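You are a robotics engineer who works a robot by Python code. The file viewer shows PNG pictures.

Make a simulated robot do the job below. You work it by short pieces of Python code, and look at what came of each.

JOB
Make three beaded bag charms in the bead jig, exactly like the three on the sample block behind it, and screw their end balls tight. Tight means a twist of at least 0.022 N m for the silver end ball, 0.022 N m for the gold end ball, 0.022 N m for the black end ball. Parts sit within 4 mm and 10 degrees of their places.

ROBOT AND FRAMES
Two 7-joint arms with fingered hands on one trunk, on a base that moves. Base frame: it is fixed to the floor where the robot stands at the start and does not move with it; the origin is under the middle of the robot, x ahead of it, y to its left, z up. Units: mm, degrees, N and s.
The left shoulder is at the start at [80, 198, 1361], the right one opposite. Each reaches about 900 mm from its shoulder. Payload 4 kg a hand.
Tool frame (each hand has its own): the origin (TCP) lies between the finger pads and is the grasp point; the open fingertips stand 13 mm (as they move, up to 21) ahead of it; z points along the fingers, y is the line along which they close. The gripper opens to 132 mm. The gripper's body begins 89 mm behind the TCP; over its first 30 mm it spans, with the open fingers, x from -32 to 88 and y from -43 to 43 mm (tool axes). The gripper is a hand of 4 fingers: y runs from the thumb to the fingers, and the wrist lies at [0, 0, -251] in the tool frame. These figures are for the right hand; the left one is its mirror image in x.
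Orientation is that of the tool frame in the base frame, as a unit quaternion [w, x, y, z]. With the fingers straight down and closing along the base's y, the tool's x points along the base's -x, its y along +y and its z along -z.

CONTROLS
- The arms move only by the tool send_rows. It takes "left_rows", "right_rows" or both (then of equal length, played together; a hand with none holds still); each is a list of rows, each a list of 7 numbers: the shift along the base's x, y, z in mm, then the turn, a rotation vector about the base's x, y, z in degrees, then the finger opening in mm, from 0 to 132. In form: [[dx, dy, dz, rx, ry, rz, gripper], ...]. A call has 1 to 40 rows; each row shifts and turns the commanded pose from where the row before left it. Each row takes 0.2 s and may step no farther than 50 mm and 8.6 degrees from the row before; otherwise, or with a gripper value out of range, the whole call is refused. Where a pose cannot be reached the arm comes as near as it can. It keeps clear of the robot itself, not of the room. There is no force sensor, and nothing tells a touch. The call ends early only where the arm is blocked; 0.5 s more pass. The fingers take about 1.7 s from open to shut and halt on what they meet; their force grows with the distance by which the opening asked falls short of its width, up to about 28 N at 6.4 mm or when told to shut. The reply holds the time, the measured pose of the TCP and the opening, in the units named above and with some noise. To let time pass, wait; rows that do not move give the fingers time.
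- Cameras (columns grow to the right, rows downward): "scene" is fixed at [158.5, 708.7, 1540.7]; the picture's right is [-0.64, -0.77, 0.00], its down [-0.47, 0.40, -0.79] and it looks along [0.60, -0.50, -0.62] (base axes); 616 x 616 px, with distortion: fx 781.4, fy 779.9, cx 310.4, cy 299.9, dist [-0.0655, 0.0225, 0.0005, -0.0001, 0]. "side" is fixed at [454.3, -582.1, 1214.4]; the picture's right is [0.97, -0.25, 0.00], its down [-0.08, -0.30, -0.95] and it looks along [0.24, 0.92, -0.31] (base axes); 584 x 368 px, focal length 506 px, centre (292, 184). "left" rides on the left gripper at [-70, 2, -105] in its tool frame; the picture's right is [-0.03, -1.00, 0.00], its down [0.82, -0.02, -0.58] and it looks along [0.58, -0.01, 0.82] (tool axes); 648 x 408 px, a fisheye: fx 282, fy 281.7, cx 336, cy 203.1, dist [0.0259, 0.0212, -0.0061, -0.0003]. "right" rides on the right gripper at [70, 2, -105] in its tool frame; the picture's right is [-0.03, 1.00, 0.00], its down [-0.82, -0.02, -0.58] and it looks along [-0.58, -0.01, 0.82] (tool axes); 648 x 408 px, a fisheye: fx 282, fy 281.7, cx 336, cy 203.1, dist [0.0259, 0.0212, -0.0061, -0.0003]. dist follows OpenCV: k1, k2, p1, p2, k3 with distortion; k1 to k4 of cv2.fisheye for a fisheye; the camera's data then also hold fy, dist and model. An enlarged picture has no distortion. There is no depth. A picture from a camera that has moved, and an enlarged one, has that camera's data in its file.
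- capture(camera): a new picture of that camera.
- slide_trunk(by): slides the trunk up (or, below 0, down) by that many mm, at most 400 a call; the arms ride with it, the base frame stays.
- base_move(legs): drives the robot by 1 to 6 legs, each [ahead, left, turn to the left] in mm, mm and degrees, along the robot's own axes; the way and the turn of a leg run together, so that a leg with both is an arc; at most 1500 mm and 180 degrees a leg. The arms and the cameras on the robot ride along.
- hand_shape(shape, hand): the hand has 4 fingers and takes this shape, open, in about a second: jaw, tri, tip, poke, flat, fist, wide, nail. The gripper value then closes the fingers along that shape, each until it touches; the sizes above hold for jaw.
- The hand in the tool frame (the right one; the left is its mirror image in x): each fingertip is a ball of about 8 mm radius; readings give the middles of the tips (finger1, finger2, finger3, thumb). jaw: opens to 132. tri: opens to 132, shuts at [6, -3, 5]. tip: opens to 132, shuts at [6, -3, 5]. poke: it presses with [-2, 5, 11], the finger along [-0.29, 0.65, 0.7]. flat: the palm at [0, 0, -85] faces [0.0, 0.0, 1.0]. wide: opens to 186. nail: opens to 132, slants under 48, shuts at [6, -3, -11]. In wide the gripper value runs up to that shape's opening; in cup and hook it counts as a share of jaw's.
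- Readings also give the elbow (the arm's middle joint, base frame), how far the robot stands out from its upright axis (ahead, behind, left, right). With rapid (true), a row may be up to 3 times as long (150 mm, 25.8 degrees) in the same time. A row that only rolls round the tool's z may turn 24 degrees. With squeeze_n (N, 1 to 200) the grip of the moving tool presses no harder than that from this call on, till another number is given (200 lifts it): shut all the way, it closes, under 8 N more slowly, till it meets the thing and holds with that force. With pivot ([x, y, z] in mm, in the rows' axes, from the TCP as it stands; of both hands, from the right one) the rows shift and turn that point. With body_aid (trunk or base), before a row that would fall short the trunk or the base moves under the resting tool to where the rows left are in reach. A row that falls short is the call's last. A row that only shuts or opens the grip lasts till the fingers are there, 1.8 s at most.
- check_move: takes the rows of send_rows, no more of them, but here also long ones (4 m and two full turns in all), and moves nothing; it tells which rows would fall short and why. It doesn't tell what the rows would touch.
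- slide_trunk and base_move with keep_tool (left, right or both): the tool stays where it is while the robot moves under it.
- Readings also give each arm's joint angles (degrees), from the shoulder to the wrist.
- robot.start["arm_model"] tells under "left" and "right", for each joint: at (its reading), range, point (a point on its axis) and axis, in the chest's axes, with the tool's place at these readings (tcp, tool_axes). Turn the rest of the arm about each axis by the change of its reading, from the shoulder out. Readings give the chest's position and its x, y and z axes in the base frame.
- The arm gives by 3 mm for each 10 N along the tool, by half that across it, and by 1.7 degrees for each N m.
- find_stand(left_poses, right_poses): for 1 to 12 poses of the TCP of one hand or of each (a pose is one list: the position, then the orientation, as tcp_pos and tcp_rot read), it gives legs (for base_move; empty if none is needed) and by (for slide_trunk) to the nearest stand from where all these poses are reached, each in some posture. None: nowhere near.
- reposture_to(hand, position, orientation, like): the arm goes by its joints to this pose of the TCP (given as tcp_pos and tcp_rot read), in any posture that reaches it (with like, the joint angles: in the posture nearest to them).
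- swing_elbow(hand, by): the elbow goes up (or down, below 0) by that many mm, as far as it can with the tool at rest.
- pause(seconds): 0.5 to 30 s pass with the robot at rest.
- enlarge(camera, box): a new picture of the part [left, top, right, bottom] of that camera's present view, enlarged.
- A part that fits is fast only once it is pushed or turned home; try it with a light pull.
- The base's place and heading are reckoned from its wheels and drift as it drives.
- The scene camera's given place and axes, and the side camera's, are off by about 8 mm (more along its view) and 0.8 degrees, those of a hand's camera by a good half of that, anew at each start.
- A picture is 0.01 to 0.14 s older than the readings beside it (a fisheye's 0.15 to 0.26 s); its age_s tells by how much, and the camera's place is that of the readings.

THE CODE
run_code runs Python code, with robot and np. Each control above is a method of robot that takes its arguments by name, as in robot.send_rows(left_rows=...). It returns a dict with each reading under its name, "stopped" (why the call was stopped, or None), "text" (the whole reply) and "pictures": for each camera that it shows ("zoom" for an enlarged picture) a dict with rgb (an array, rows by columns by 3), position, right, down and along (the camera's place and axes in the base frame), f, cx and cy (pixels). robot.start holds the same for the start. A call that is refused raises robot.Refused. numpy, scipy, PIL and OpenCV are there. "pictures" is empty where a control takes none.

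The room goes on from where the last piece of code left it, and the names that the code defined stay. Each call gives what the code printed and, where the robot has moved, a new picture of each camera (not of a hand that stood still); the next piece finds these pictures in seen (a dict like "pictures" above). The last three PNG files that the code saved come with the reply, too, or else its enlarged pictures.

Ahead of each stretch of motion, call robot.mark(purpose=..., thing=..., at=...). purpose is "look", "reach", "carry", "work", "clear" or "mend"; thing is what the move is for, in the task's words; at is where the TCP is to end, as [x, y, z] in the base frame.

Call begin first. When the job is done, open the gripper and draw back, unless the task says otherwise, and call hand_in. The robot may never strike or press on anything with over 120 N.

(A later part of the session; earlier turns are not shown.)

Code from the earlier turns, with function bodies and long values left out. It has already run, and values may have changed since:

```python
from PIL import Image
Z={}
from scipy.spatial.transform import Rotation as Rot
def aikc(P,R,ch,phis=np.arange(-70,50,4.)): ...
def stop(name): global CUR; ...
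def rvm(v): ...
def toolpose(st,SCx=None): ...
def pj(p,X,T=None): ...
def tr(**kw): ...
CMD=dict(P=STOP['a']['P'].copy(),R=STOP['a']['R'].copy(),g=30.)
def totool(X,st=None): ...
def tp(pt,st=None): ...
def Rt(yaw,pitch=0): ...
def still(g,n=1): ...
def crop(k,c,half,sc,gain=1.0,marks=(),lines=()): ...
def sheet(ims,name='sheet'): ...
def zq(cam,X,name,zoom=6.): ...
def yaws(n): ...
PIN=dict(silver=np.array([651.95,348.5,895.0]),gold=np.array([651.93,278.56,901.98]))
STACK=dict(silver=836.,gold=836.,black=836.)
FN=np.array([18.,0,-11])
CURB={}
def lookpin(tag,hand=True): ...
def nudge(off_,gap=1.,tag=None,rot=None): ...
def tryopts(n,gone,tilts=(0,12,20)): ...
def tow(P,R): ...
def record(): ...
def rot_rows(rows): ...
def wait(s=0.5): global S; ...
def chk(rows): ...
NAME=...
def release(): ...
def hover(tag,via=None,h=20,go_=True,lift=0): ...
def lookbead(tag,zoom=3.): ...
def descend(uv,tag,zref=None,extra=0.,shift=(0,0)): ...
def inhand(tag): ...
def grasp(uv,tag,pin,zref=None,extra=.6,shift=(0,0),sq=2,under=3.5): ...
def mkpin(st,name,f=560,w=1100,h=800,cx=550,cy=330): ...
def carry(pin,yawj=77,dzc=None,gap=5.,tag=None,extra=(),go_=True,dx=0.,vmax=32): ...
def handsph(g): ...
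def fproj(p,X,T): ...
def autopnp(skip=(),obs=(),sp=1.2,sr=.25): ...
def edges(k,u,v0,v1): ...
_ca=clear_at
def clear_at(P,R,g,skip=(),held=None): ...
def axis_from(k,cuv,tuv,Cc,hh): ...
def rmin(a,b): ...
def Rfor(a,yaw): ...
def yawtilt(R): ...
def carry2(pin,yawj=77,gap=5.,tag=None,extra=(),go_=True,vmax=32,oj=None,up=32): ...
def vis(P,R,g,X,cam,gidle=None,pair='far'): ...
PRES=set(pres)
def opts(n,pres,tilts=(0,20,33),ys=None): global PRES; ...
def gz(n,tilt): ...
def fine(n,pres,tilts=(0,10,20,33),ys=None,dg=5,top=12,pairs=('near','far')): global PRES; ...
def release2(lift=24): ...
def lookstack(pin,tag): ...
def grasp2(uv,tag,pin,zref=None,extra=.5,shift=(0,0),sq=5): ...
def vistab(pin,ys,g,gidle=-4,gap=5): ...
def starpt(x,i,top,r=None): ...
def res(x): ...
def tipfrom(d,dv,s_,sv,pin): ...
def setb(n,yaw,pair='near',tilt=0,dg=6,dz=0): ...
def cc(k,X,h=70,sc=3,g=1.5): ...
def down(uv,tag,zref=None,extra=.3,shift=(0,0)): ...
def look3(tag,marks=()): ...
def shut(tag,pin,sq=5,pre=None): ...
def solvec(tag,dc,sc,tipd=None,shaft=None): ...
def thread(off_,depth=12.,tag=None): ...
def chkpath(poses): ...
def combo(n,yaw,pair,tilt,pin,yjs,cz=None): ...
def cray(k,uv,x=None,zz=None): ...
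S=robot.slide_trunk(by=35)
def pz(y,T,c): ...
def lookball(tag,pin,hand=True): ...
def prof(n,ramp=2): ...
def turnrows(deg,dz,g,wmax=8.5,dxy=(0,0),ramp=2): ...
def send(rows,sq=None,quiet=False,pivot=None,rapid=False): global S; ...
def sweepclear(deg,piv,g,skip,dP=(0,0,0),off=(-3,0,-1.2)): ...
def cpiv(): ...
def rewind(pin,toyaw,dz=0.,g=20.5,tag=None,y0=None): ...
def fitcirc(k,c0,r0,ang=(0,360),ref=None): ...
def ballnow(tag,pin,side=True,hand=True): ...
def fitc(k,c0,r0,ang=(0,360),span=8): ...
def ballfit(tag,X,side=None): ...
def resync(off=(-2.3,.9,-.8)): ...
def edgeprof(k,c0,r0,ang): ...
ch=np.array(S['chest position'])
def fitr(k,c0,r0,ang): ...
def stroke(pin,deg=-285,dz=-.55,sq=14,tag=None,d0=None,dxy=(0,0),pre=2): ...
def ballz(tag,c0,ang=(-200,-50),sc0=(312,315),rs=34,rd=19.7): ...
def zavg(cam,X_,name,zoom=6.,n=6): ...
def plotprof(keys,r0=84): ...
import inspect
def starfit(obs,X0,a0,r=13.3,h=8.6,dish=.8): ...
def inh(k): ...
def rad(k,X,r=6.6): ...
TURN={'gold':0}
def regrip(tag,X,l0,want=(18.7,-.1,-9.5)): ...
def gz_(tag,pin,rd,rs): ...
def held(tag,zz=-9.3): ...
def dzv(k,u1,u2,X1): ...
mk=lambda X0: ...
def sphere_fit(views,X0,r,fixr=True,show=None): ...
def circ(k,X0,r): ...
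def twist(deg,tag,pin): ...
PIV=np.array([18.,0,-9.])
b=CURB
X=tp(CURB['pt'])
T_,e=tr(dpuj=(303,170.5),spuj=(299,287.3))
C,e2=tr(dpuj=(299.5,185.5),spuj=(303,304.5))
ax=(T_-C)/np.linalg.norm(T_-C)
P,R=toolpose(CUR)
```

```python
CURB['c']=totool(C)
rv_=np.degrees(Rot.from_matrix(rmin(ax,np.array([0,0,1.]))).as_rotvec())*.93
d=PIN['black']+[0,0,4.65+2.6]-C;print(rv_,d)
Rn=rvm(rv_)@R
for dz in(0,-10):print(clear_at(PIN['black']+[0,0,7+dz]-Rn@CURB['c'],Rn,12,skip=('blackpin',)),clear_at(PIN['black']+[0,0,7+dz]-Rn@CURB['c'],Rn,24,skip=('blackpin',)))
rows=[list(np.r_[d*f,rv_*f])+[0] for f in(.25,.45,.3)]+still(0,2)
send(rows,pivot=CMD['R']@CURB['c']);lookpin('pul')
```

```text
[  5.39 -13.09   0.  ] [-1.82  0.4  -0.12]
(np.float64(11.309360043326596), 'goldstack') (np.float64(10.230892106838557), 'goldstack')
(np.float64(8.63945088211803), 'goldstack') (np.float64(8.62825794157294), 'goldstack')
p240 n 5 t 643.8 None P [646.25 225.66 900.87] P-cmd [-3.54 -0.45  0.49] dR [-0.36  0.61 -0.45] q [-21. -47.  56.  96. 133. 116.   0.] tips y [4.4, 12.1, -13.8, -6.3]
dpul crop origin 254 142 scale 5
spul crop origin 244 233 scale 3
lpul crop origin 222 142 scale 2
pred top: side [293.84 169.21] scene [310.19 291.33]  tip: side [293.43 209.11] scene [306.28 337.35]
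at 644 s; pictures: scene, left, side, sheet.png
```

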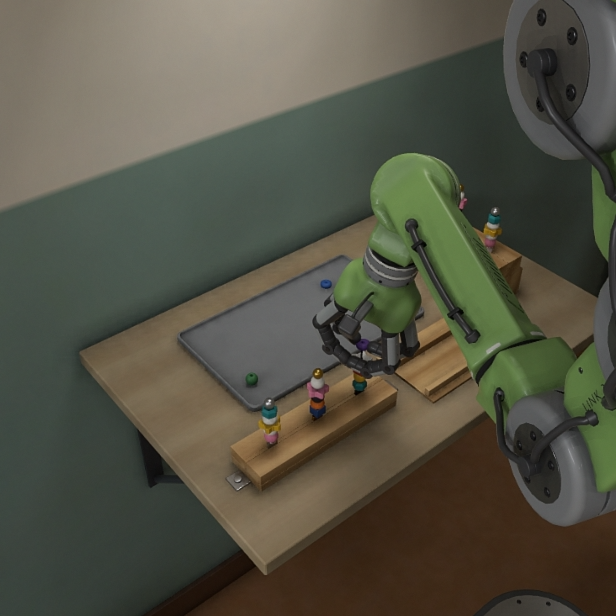

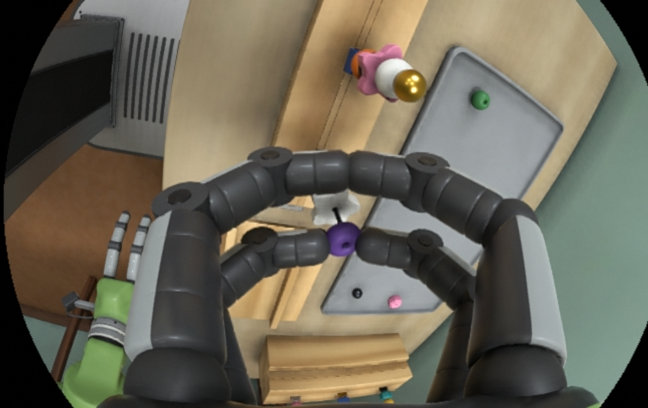

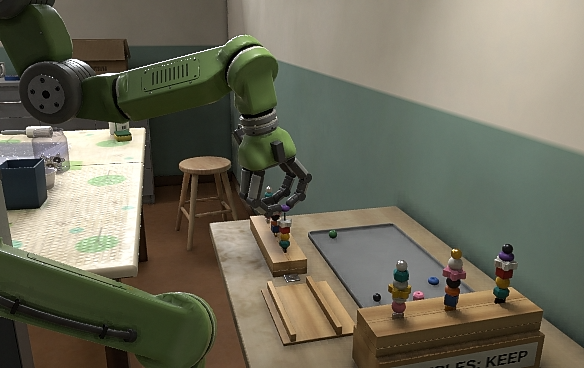

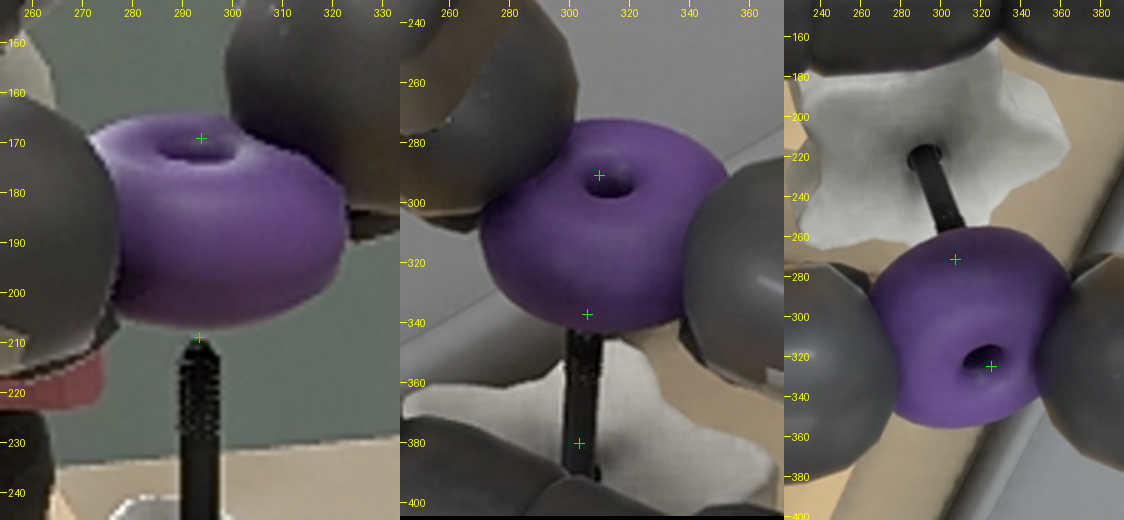

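```python
o=solvec('pul',(293.2,185.8),(312.3,307.7),(293.4,211),(304.6,365))
assert np.linalg.norm(o[:2])<2
thread(o,9.5,'put')
```

```text
tip [652.23 208.26 900.51] centre [652.02 207.33 908.16] [0.1, 0.1] bot-tip [-0.22 -0.93  3.  ] in tool [19.18 -0.97 -7.32]
p241 n 9 t 645.7 None P [645.99 226.97 887.51] P-cmd [-4.01 -0.07 -0.37] dR [-0.36  0.51 -0.44] q [-20. -46.  54.  95. 135. 113.   1.] tips y [4.4, 12.1, -13.8, -6.3]
dput crop origin 253 162 scale 5
sput crop origin 238 259 scale 3
lput crop origin 231 172 scale 2
pred top: side [291.86 211.03] scene [300.3  343.34]  tip: side [293.4  209.23] scene [303.72 337.23]
at 646 s; pictures: scene, left, side, sheet.png
```

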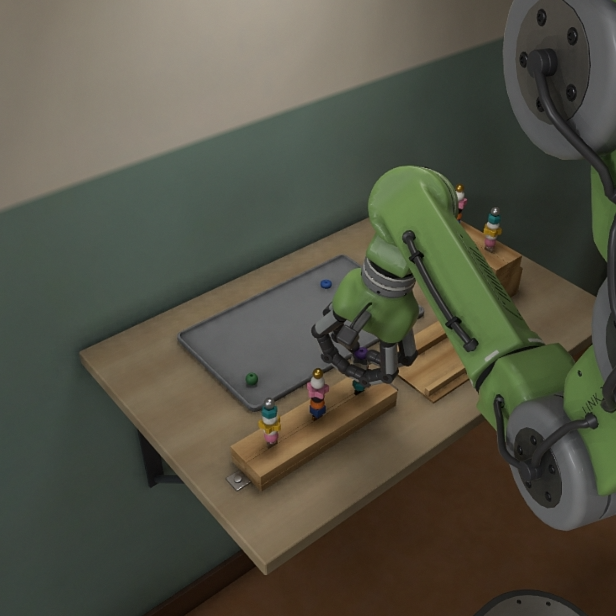

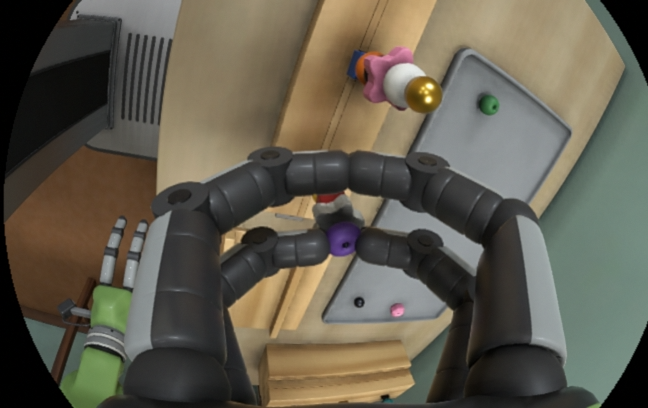

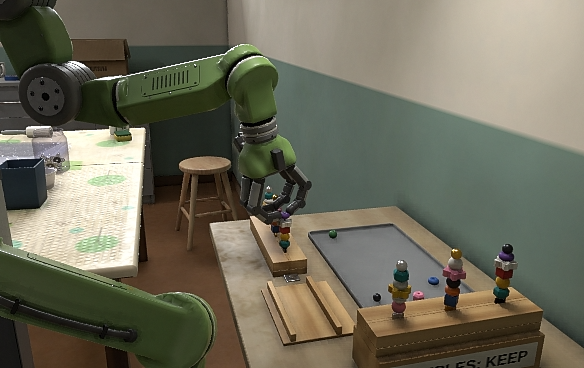

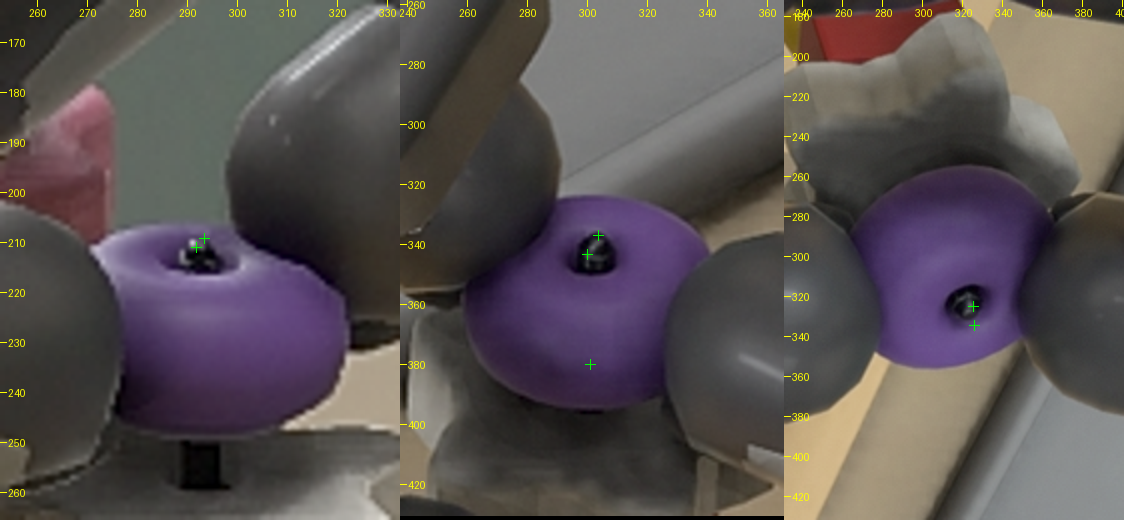

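```python
robot.mark(purpose='clear',thing=NAME['purple'],at=list(CMD['P']+[0,0,26]))
send([[0,0,.8,0,0,0,24]]+still(24,2)+[[0,0,25*f,0,0,0,24] for f in(.25,.4,.35)],sq=200);STACK['black']=895.2
sheet(lookstack('black','pu'))
for dg in(4,6):print(fine('black',PRES,tilts=(0,),dg=dg,pairs=('far',),top=10))
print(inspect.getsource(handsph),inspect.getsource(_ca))
```

```text
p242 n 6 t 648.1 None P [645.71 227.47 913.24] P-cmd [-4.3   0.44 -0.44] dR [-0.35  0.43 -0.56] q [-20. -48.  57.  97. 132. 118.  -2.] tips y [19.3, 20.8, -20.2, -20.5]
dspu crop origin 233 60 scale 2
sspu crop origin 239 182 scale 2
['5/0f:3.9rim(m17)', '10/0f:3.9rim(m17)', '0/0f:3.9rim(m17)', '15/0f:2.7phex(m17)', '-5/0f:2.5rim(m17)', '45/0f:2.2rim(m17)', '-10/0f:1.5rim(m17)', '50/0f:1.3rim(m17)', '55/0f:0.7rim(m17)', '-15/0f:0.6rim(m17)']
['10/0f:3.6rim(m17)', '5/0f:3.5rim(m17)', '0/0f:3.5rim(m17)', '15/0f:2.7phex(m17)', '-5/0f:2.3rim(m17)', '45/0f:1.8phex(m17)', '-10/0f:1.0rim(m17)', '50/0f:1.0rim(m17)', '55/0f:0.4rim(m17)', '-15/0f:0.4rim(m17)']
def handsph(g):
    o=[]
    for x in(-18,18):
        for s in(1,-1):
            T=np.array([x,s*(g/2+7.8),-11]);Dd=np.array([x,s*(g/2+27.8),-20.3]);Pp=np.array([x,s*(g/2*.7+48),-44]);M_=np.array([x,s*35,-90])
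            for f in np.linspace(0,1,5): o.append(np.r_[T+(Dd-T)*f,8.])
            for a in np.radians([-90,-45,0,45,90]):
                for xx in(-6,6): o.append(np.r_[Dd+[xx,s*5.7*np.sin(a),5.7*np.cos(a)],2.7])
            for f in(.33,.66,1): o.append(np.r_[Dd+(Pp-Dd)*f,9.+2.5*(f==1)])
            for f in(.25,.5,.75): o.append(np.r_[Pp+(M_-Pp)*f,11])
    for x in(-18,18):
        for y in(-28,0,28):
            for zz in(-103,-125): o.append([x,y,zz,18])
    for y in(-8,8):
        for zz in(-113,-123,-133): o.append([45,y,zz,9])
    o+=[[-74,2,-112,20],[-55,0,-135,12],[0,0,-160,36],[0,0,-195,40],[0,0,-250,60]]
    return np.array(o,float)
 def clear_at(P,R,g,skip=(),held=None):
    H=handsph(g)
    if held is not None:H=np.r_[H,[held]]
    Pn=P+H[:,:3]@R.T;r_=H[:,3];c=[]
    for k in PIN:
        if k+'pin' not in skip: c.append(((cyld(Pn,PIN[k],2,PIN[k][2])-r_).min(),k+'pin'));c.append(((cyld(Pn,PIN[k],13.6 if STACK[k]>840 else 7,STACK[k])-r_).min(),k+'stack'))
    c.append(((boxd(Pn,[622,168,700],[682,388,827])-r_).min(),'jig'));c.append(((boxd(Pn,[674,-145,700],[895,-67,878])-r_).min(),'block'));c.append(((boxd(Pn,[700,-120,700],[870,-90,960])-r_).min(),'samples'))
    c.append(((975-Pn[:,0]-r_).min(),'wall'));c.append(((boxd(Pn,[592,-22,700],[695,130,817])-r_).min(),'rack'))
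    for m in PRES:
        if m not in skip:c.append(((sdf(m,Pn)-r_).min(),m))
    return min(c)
at 648 s; pictures: scene, left, side, sheet.png
```

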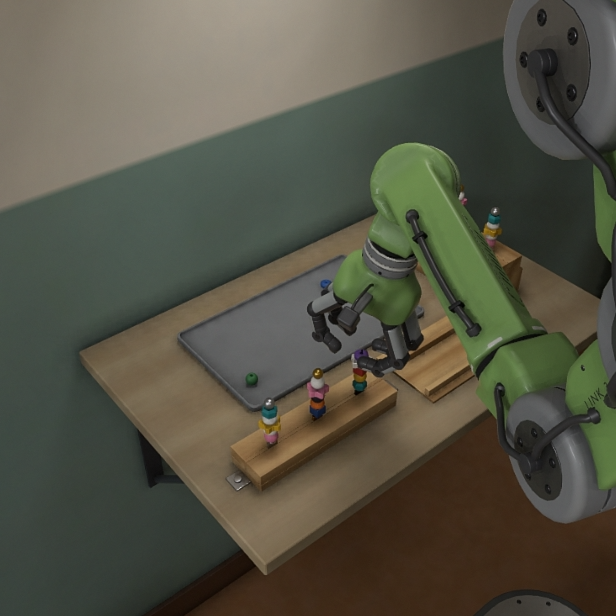

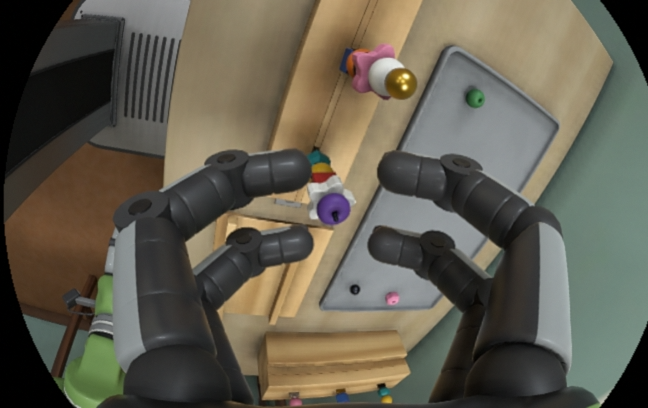

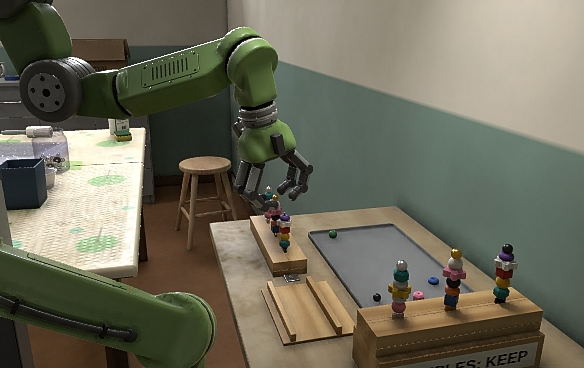

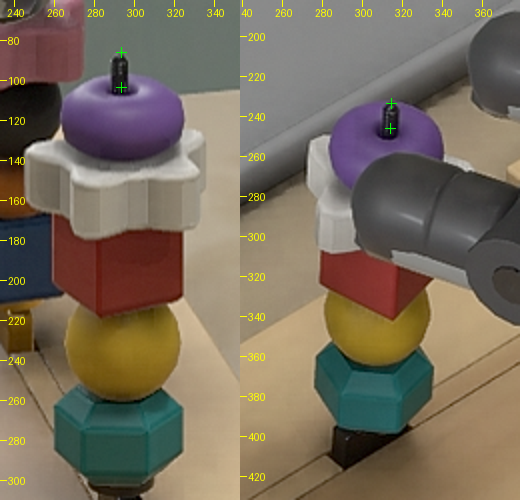

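```python
PIN['black']=tipfrom('dspu',(292.6,90),'sspu',(314.5,238),'black');print(PIN['black'])
OFFP=np.array([-3.2,.2,0.]);OO=(OFFP,np.eye(3))
setb('black',6,'far',0,dg=6)
hover('ke',h=15)
autopnp(skip=('black',));print(tp(FN),CURB['X'])
```

```text
[652.   208.39 900.51]
rows 18 clear (9.8, 'black', 15)
p243 n 18 t 652.6 None P [777.96  51.24 814.45] P-cmd [-2.14 -0.54 -0.75] dR [ 0.35  0.55 -0.33] q [-31.   9.  40.  35. 148. 102. -86.] tips y [17.6, 17.1, -16.3, -17.9]
lke crop origin 198 215 scale 3
predicted top hole [323.   309.79]
pnp ['phex'] corr [ 0.66 -0.27 -0.02 -0.    0.   -0.  ] res [ 0.  -0.1] P-cmd [-1.48 -0.81 -0.76]
[760.82  49.13 825.6 ] [759.   50.1 811.2]
at 653 s; pictures: scene, left, side, sheet.png
```

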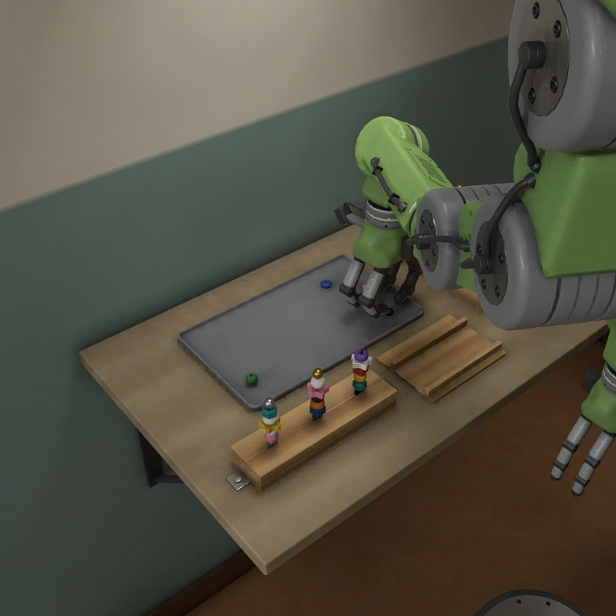

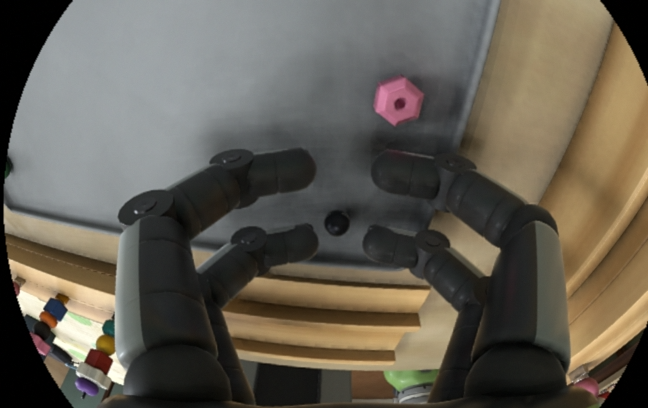

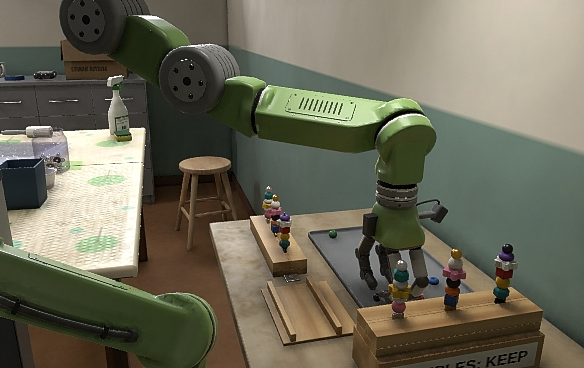

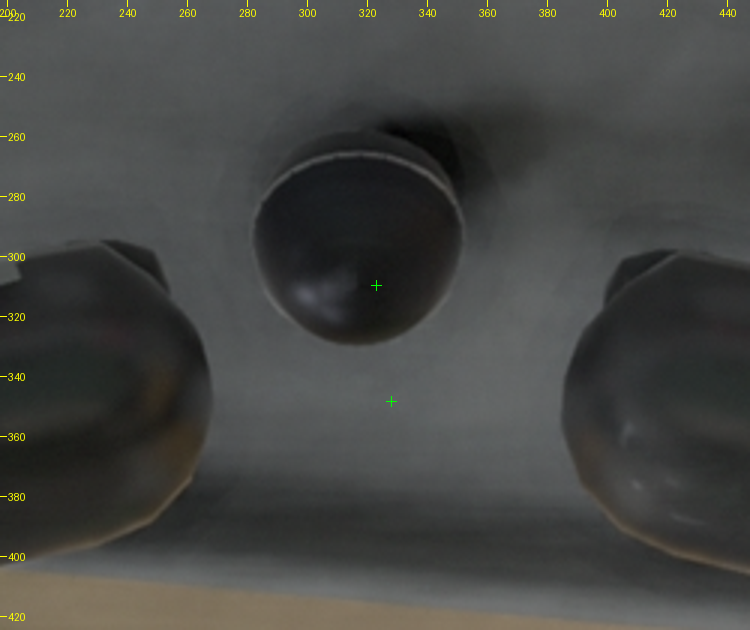

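```python
down((317,294),'ke',zref=808.7,extra=.1,shift=(1.2,.12));print(S['left_fingertips'])
```

```text
seen at [758.06  50.75 808.7 ] shift [-0.94  0.65]
move [ -1.55   1.75 -14.5 ]
p244 n 6 t 653.8 None P [775.27  53.01 801.27] P-cmd [-3.28 -0.52  0.57] dR [ 0.27  0.49 -0.24] q [-31.  10.  38.  35. 149. 100. -85.] tips y [17.6, 17.1, -17.4, -16.9]
pnp ['phex'] corr [ 1.1   0.63 -0.09  0.    0.02  0.03] res [-0.  -0.1] P-cmd [-2.18  0.11  0.48]
pinch at [758.56  51.77 812.33] want [759.   50.1 811.2]
lkea crop origin 211 204 scale 2
skea crop origin 218 213 scale 2
dkea crop origin 220 121 scale 3
[[-17.6, 17.6, -10.2], [17.7, 17.1, -9.3], [18.0, -17.4, -11.0], [-18.5, -16.9, -11.1]]
at 655 s; pictures: scene, left, side, sheet.png
```

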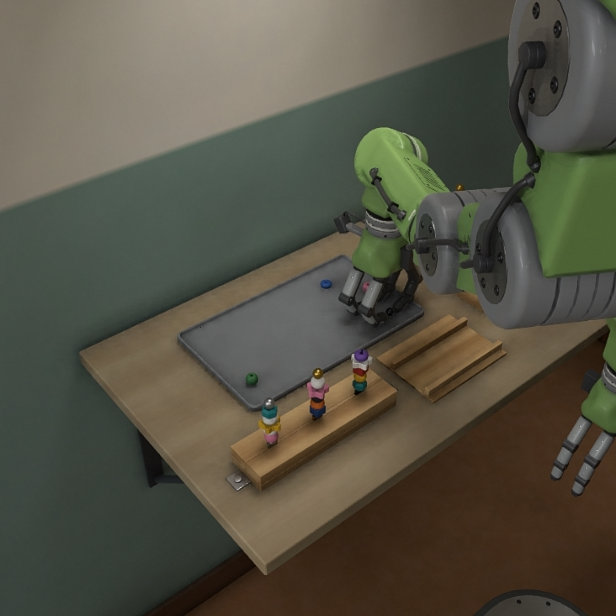

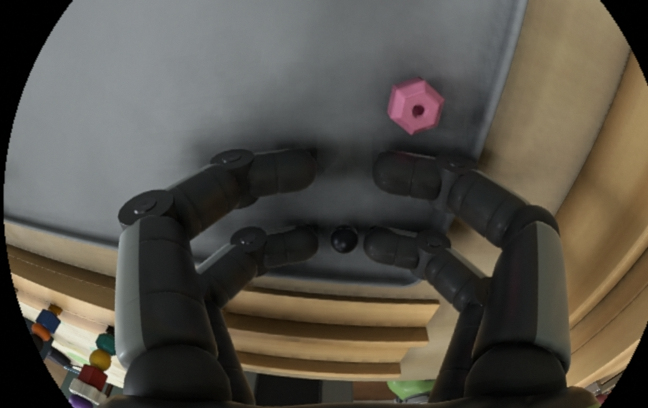

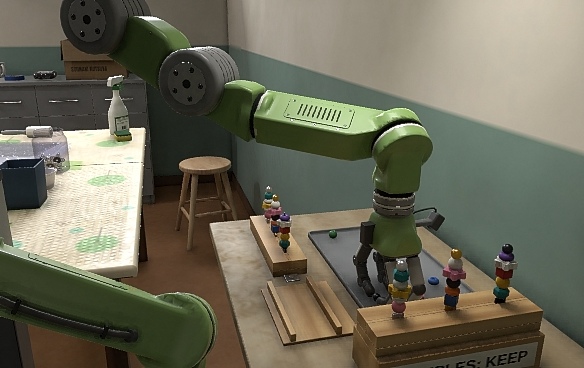

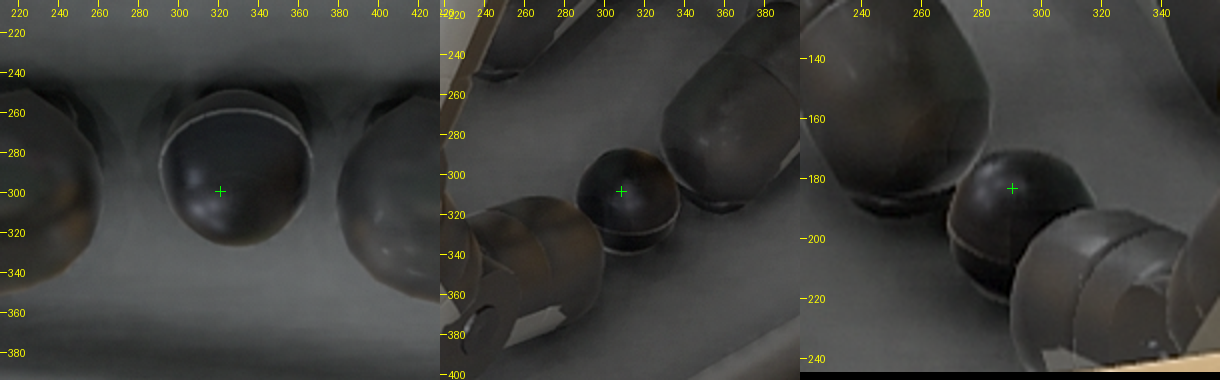

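```python
zt=-7.4;c=cray('lkea',(329,287.5),zz=zt);print(c)
P,R=toolpose(CUR);d=R@np.array([c[0]-19.3,c[1]+.1,0]);print(d)
b=CURB;b['a']=R.T@np.array([0,0,1.])
send([[d[0],d[1],-.9,0,0,0,b['g']]]+still(b['g'],1),quiet=True);sheet(look3('keb'));Image.open('sheet.png').copy().save('held.png')
print(tp(FN),S['left_fingertips'])
l_=fitc('lkeb',(321,292),39,span=10);print(l_,cray('lkeb',l_[:2],zz=-11+(tp(FN)[2]-808.7)))
```

```text
[18.59 -1.42 -7.4 ]
[ 0.84 -1.24 -0.01]
lkeb crop origin 211 204 scale 2
skeb crop origin 218 212 scale 2
dkeb crop origin 224 122 scale 3
[757.47  50.87 811.95] [[-17.6, 17.6, -10.2], [17.7, 17.1, -9.3], [18.2, -17.9, -10.9], [-18.5, -16.9, -11.1]]
[324.74 286.66  38.01] [18.1  -0.67 -7.75]
at 656 s; pictures: scene, side, sheet.png, held.png
```

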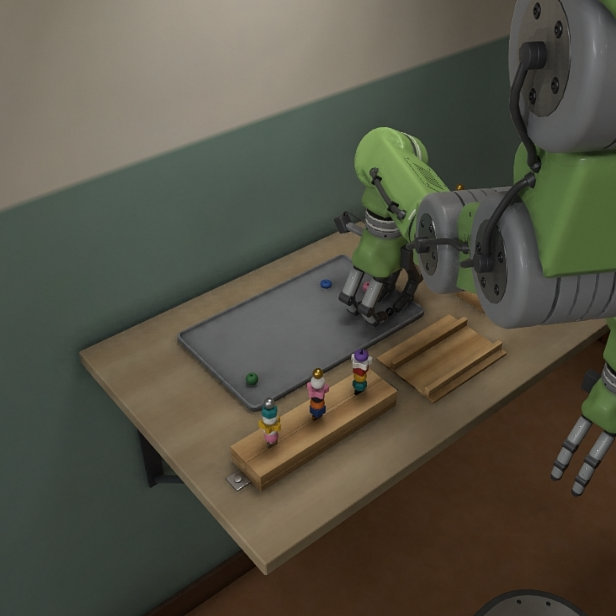

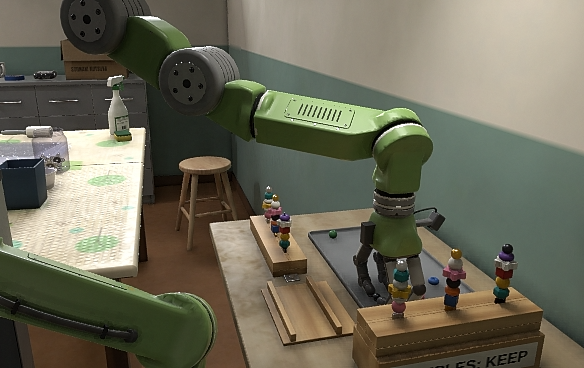

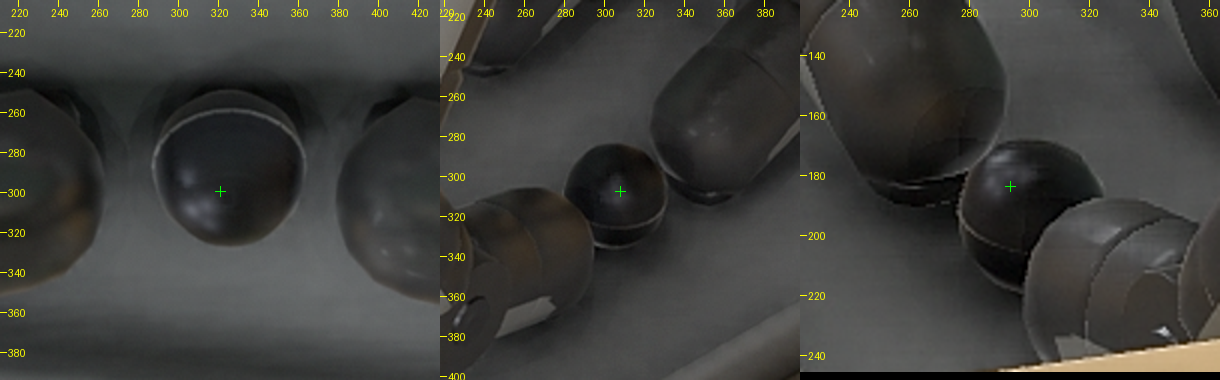

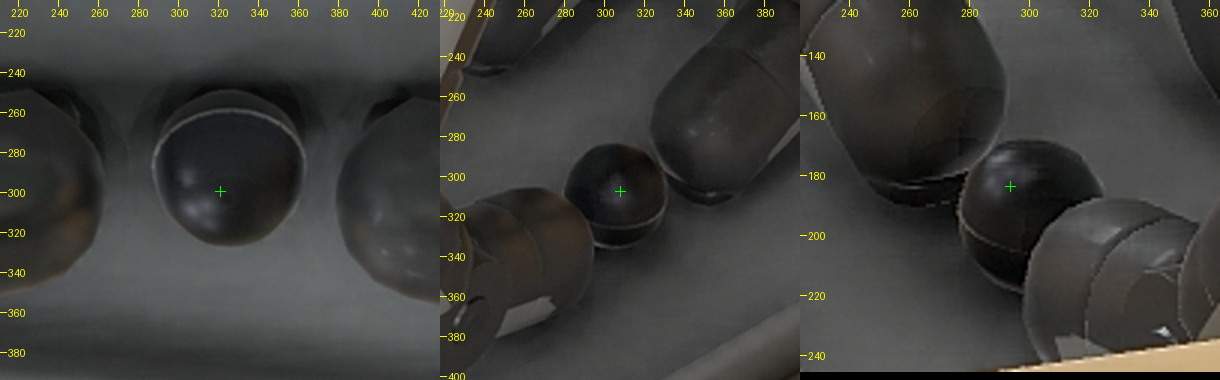

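```python
send([[.3,0,1.0,0,0,0,b['g']],[.4,0,0,0,0,0,b['g']]]+still(b['g'],2));sheet(look3('kec'))
l_=fitc('lkec',(321,292),39,span=10);print(l_,tp(FN))
```

```text
p246 n 4 t 657.1 None P [776.3   51.56 801.83] P-cmd [-3.79 -0.73  1.02] dR [ 0.17  0.56 -0.3 ] q [-31.  10.  38.  34. 150. 100. -85.] tips y [17.6, 17.1, -16.7, -18.2]
lkec crop origin 211 204 scale 2
skec crop origin 216 211 scale 2
dkec crop origin 224 123 scale 3
[322.9  288.57  37.9 ] [758.5   49.74 812.99]
at 659 s; pictures: scene, side, sheet.png
```

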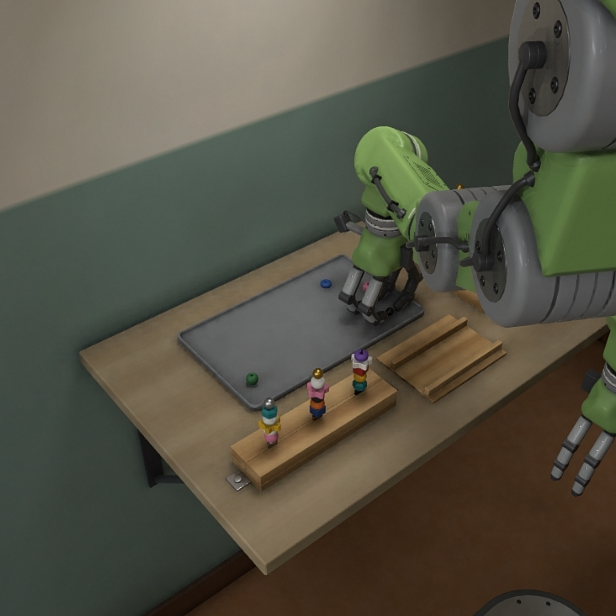

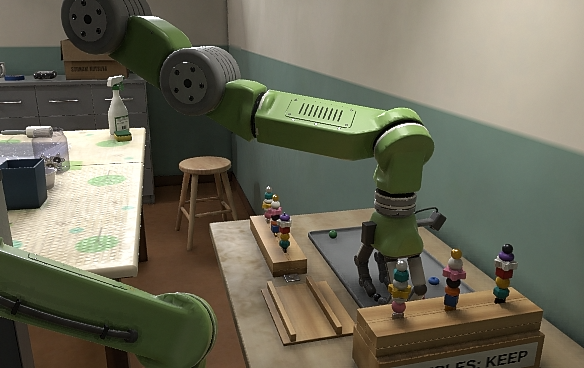

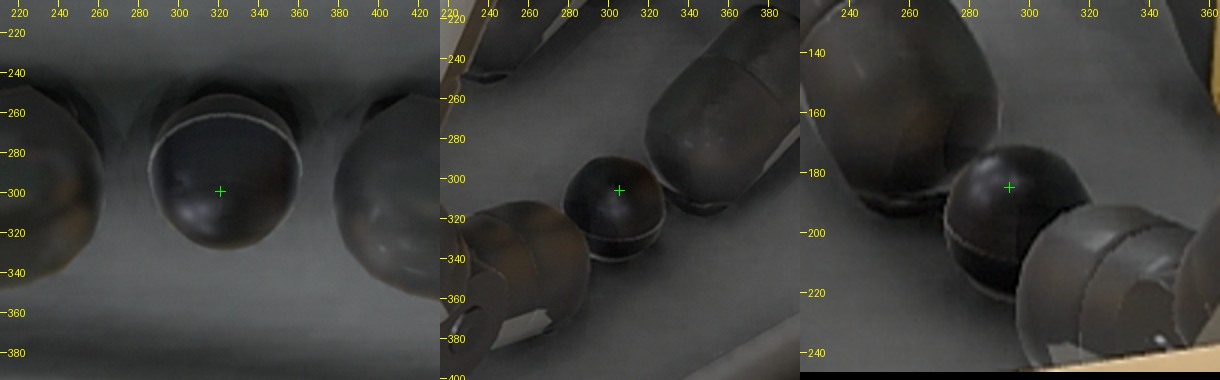

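```python
send([[.3,0,-.3,0,0,0,b['g']]]+still(0,8),sq=14)
robot.mark(purpose='carry',thing=NAME['black'],at=list(PIN['black']+[0,0,-8]))
send([[0,0,d,0,0,0,0] for d in(0,0,2,4,5,4,0,0)])
sheet(look3('ked'));print(S['left_fingertips'])
```

```text
p247 n 9 t 661.5 None P [777.71  53.05 799.63] P-cmd [-2.69  0.76 -0.87] dR [ 0.29  0.5  -0.27] q [-31.  10.  37.  34. 150. 100. -85.] tips y [4.4, 10.0, -11.7, -7.4]
p248 n 8 t 663.2 None P [777.35  52.42 815.28] P-cmd [-3.05  0.13 -0.23] dR [ 0.39  0.51 -0.32] q [-31.   9.  40.  36. 148. 103. -86.] tips y [4.4, 10.0, -11.7, -7.4]
lked crop origin 211 204 scale 2
sked crop origin 217 213 scale 2
dked crop origin 223 122 scale 3
[[-18.3, 4.4, -11.6], [17.7, 10.0, -11.5], [18.0, -11.7, -11.8], [-18.4, -7.4, -11.7]]
at 663 s; pictures: scene, left, side, sheet.png
```

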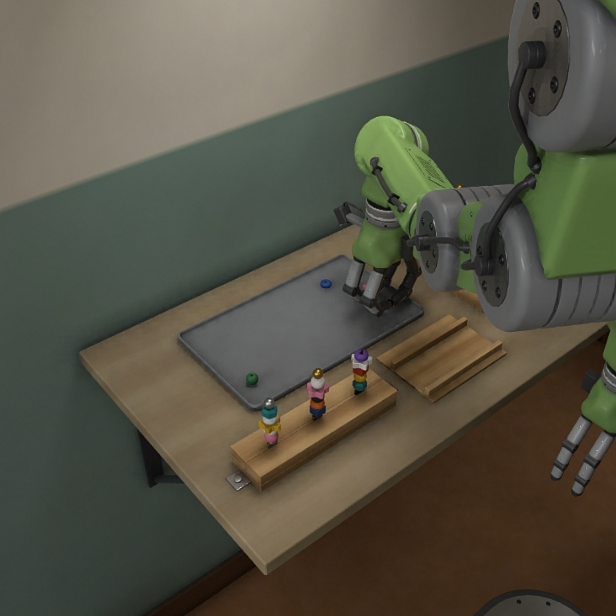

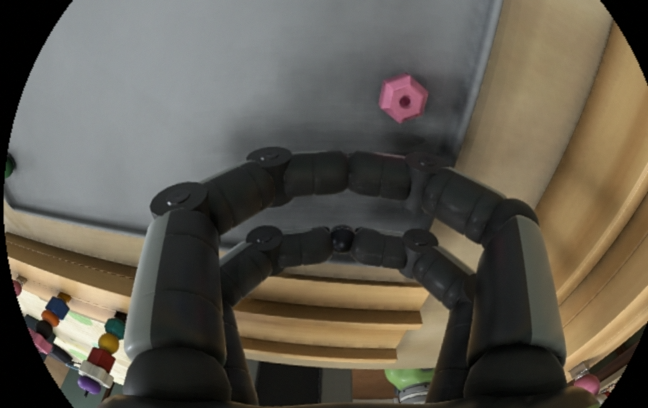

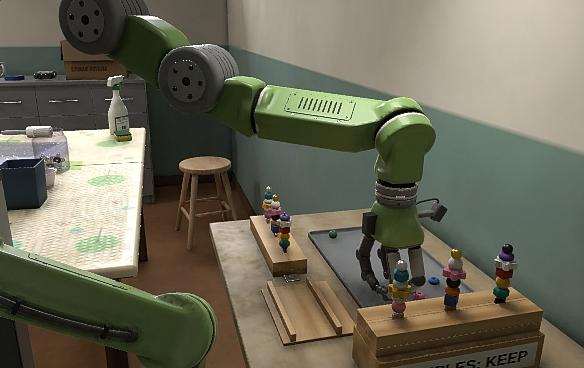

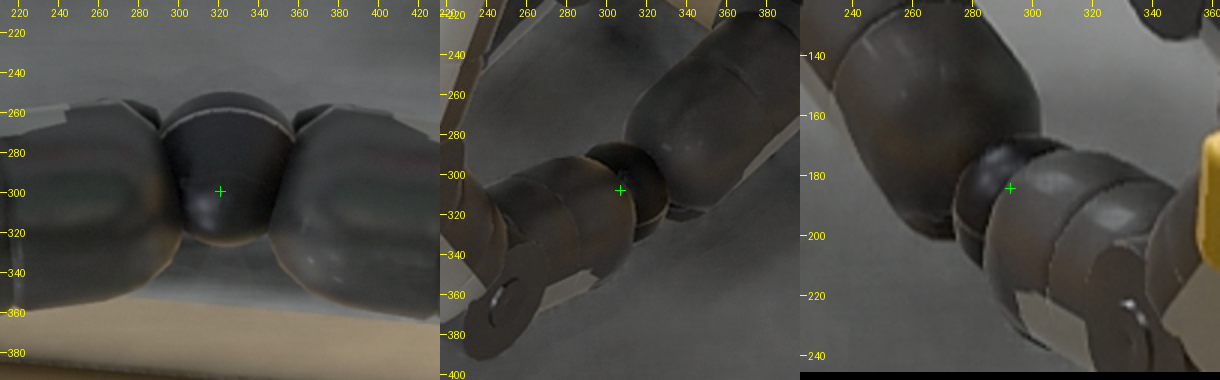

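```python
CURB['c']=np.array([17.1,-.7,-9.])
vistab('black',[105,112,120],6,gap=4)
carry2('black',112,gap=4,oj=(np.array([-3.9,.2,0.]),np.eye(3)),tag='kej')
```

```text
105 {'scene': [2.9, 3.7, 0.3], 'side': [2.9, 5.1, 10.8]} [11.5, 'goldstack']
112 {'scene': [2.9, 4.6, 0.4], 'side': [2.7, 4.2, 10.1]} [8.2, 'goldstack']
120 {'scene': [2.9, 5.5, 1.0], 'side': [2.0, 3.1, 9.2]} [3.9, 'goldstack']
rows 19 clear (10.1, 'goldstack', 16)
p249 n 19 t 667.6 None P [645.33 224.24 901.09] P-cmd [-3.5   0.54 -0.08] dR [-0.34 -0.07 -0.48] q [-13. -42.  63.  84. 133. 131. -14.] tips y [4.4, 10.0, -11.7, -7.4]
dkej crop origin 253 138 scale 5
skej crop origin 240 231 scale 3
lkej crop origin 233 137 scale 2
pred top: side [293.11 157.94] scene [305.46 281.11]  tip: side [292.53 209.14] scene [303.99 338.09]
at 668 s; pictures: scene, left, side, sheet.png
```

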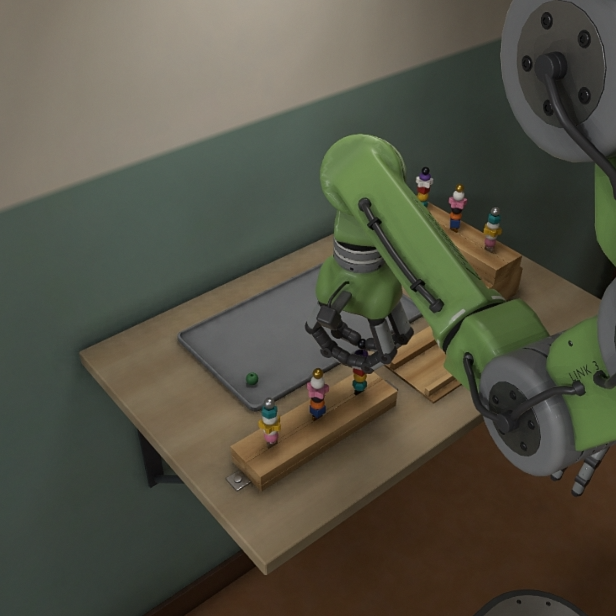

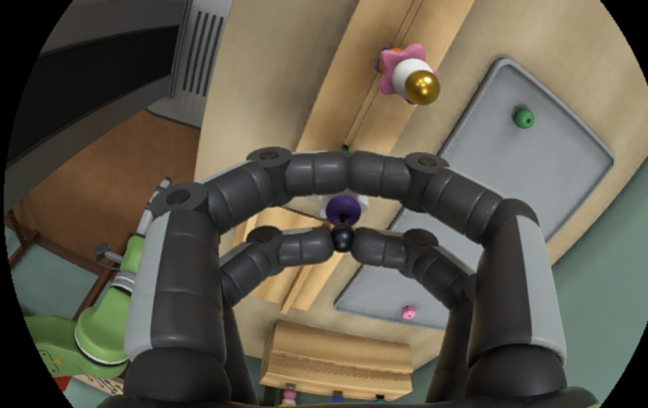

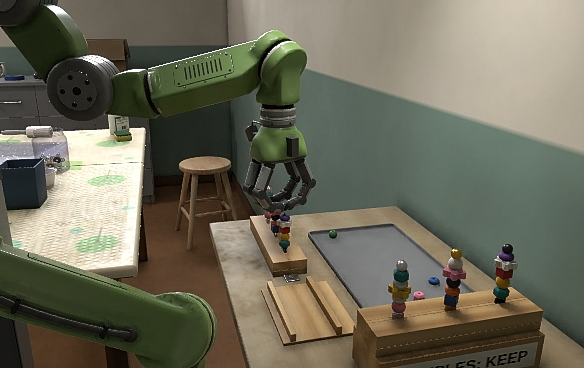

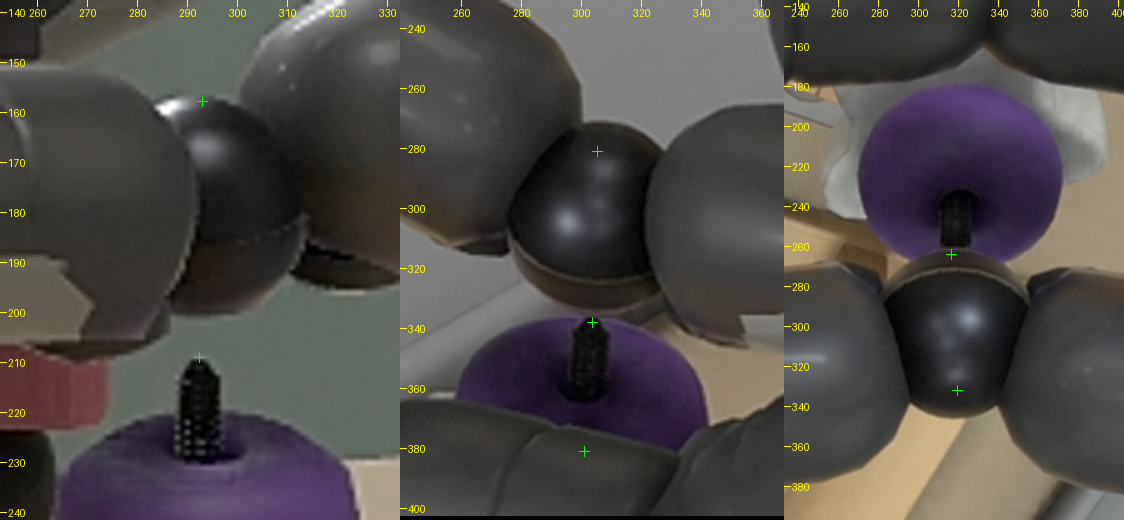

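```python
T=PIN['black'];print(rad('dkej',T),rad('skej',T))
o=solvec('kej',(291.6,179),(307,302.7),(292.3,210.5),(302.8,352))
print(sphere_fit([('dkej',[(20,100),(-100,-70)]),('skej',[(80,190),(-110,-60)])],CURB['bot']+[0,0,5.8],6.42))
def goldclear(piv,g,dz,y0=-30,y1=310):
    X=PIN['black']+[0,0,dz];out=[];H=handsph(g)
    for yw in np.arange(y0,y1,3.):
        R_=Rt(yw,0);Pn=X-R_@piv+H[:,:3]@R_.T
        c=min((np.linalg.norm(Pn-[652,278.5,902.6],axis=1)-6.5-H[:,3]).min(),(np.linalg.norm(Pn-[652,278.5,889],axis=1)-8.4-H[:,3]).min());out.append((round(float(c),1),yw))
    return min(out)
print(goldclear(np.array([18,0,-9.]),6,0),goldclear(np.array([18,0,-9.]),21,0))
X=PIN['black']+[0,0,3]
for yw in(-25,-10,10,305):
    R_=Rt(yw,0);print(yw,aikc(X-R_@PIV,R_,ch))
```

```text
22.679592875911833 32.31018722433018
tip [651.96 208.47 900.51] centre [651.83 208.18 910.03] [0.2, 0.2] bot-tip [-0.13 -0.29  3.72] in tool [17.45 -0.1  -8.69]
(array([652.14, 208.24, 910.01]), 6.42, 0.10997405184211351)
(7.1, np.float64(51.0)) (2.4, np.float64(45.0))
-25 (np.float64(26.832471433978213), np.float64(6.0), array([ -16.08,  -35.42,   60.11,   78.  ,  133.76,  128.83, -145.17]))
-10 (np.float64(34.92408461079572), np.float64(10.0), array([ -15.21,  -28.16,   46.84,   88.01,  129.08,  135.81, -135.72]))
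10 (np.float64(34.92659304088443), np.float64(10.0), array([ -14.1 ,  -28.48,   46.87,   88.3 ,  129.07,  135.81, -116.83]))
305 (np.float64(5.825886952287334), np.float64(-2.0), array([ -17.66,  -47.62,   81.95,   60.36,  141.17,  116.3 , -166.17]))
at 668 s; pictures: none, as the robot has not moved
```

```python
send([[.05,.25,-1.7,0,0,0,0],[0,0,-1.5,0,0,0,0],[0,0,-1.4,0,0,0,0],[0,0,-1.2,0,0,0,0],[0,0,-.6,0,0,0,0]]+still(0,2))
lookball('k1','black');print(S['left_fingertips'])
```

```text
p250 n 7 t 669.1 None P [646.24 224.39 894.99] P-cmd [-2.64  0.45  0.22] dR [-0.32 -0.11 -0.52] q [-13. -41.  61.  83. 134. 130. -13.] tips y [4.4, 10.0, -11.7, -7.4]
dk1 crop origin 252 147 scale 6
sk1 crop origin 247 248 scale 4
lk1 crop origin 214 158 scale 2
[[-18.3, 4.4, -11.6], [17.7, 10.0, -11.5], [18.0, -11.7, -11.8], [-18.4, -7.4, -11.7]]
at 669 s; pictures: scene, left, side, sheet.png
```

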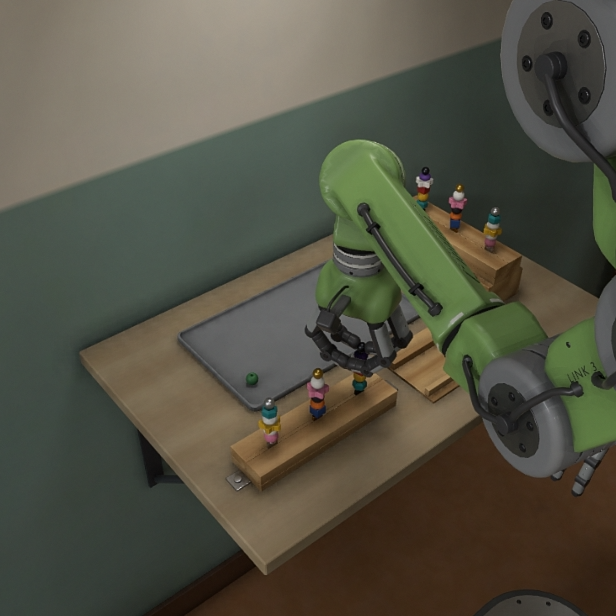

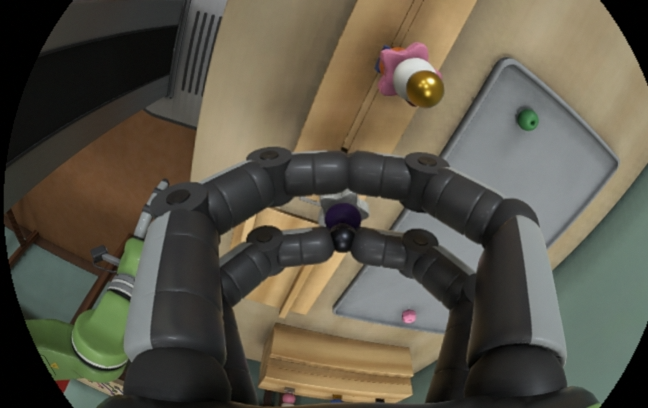

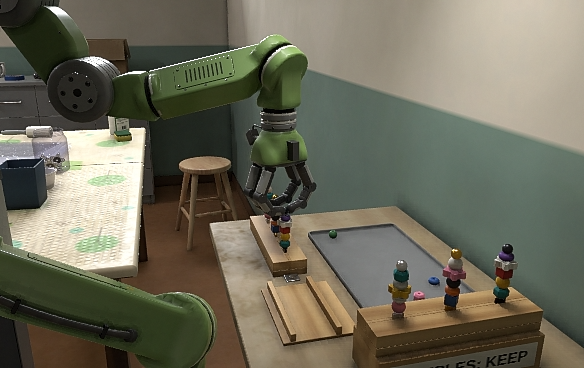

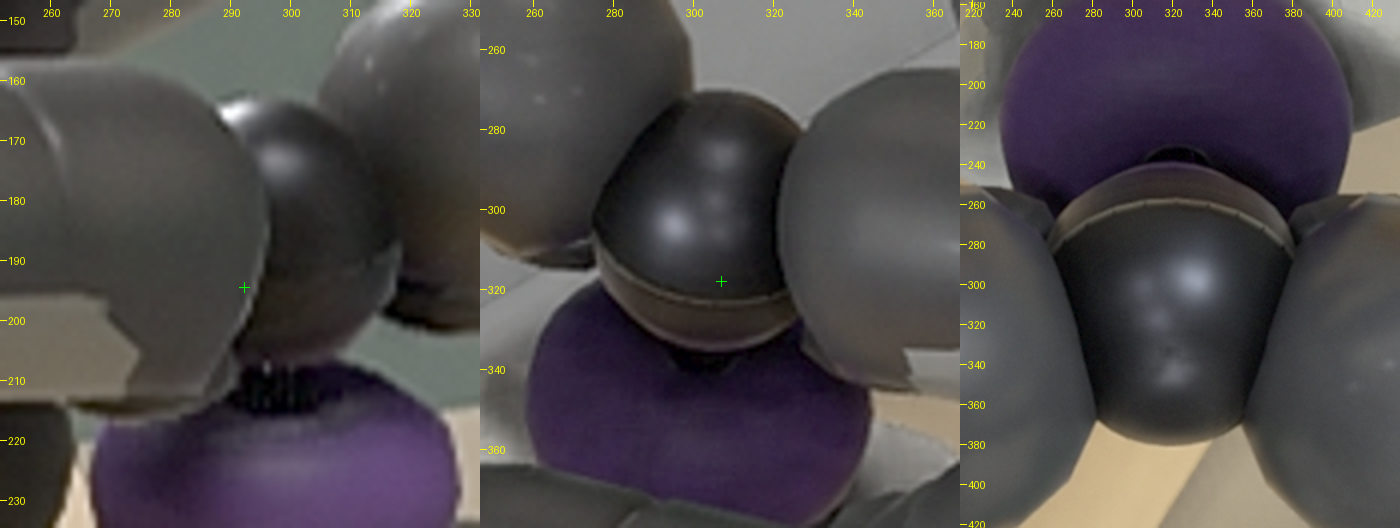

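```python
X=ballz('k1',(296.5,185.3),ang=(-80,70),sc0=(306.5,303),rs=32,rd=22.4);print(X-PIN['black'])
robot.mark(purpose='work',thing='black end ball',at=list(CMD['P']))
PIV=np.array([17.4,0,-9.]);TURN['black']=102
r_=stroke('black',deg=-102,dz=0.,sq=14,tag='k2',dxy=(-.8,0),pre=0);held('k2')
```

```text
ball [296.41 186.07] [306.44 303.05  32.2 ] [653.03 207.73 903.3 ] [0.1, 0.1]
[ 1.07 -0.74  2.79]
p251 n 16 t 672.4 None P [668.57 211.06 894.22] P-cmd [-3.1   0.1  -0.55] dR [ 0.05  0.57 -0.21] q [ -15.  -43.   77.   64.  137.  123. -108.] tips y [4.4, 10.0, -11.7, -7.4]
pivot cmd [654.62 207.9  903.92] [[-18.3, 4.4, -11.6], [17.7, 10.0, -11.5], [18.0, -11.7, -11.8], [-18.4, -7.4, -11.7]] [290.7, 89.7, 1380.0]
dk2 crop origin 252 147 scale 6
sk2 crop origin 247 248 scale 4
lk2 crop origin 214 158 scale 2
held [318.2 306.3  68.7] [16.17 -0.45 -9.3 ]
at 672 s; pictures: scene, left, side, sheet.png, held.png
```

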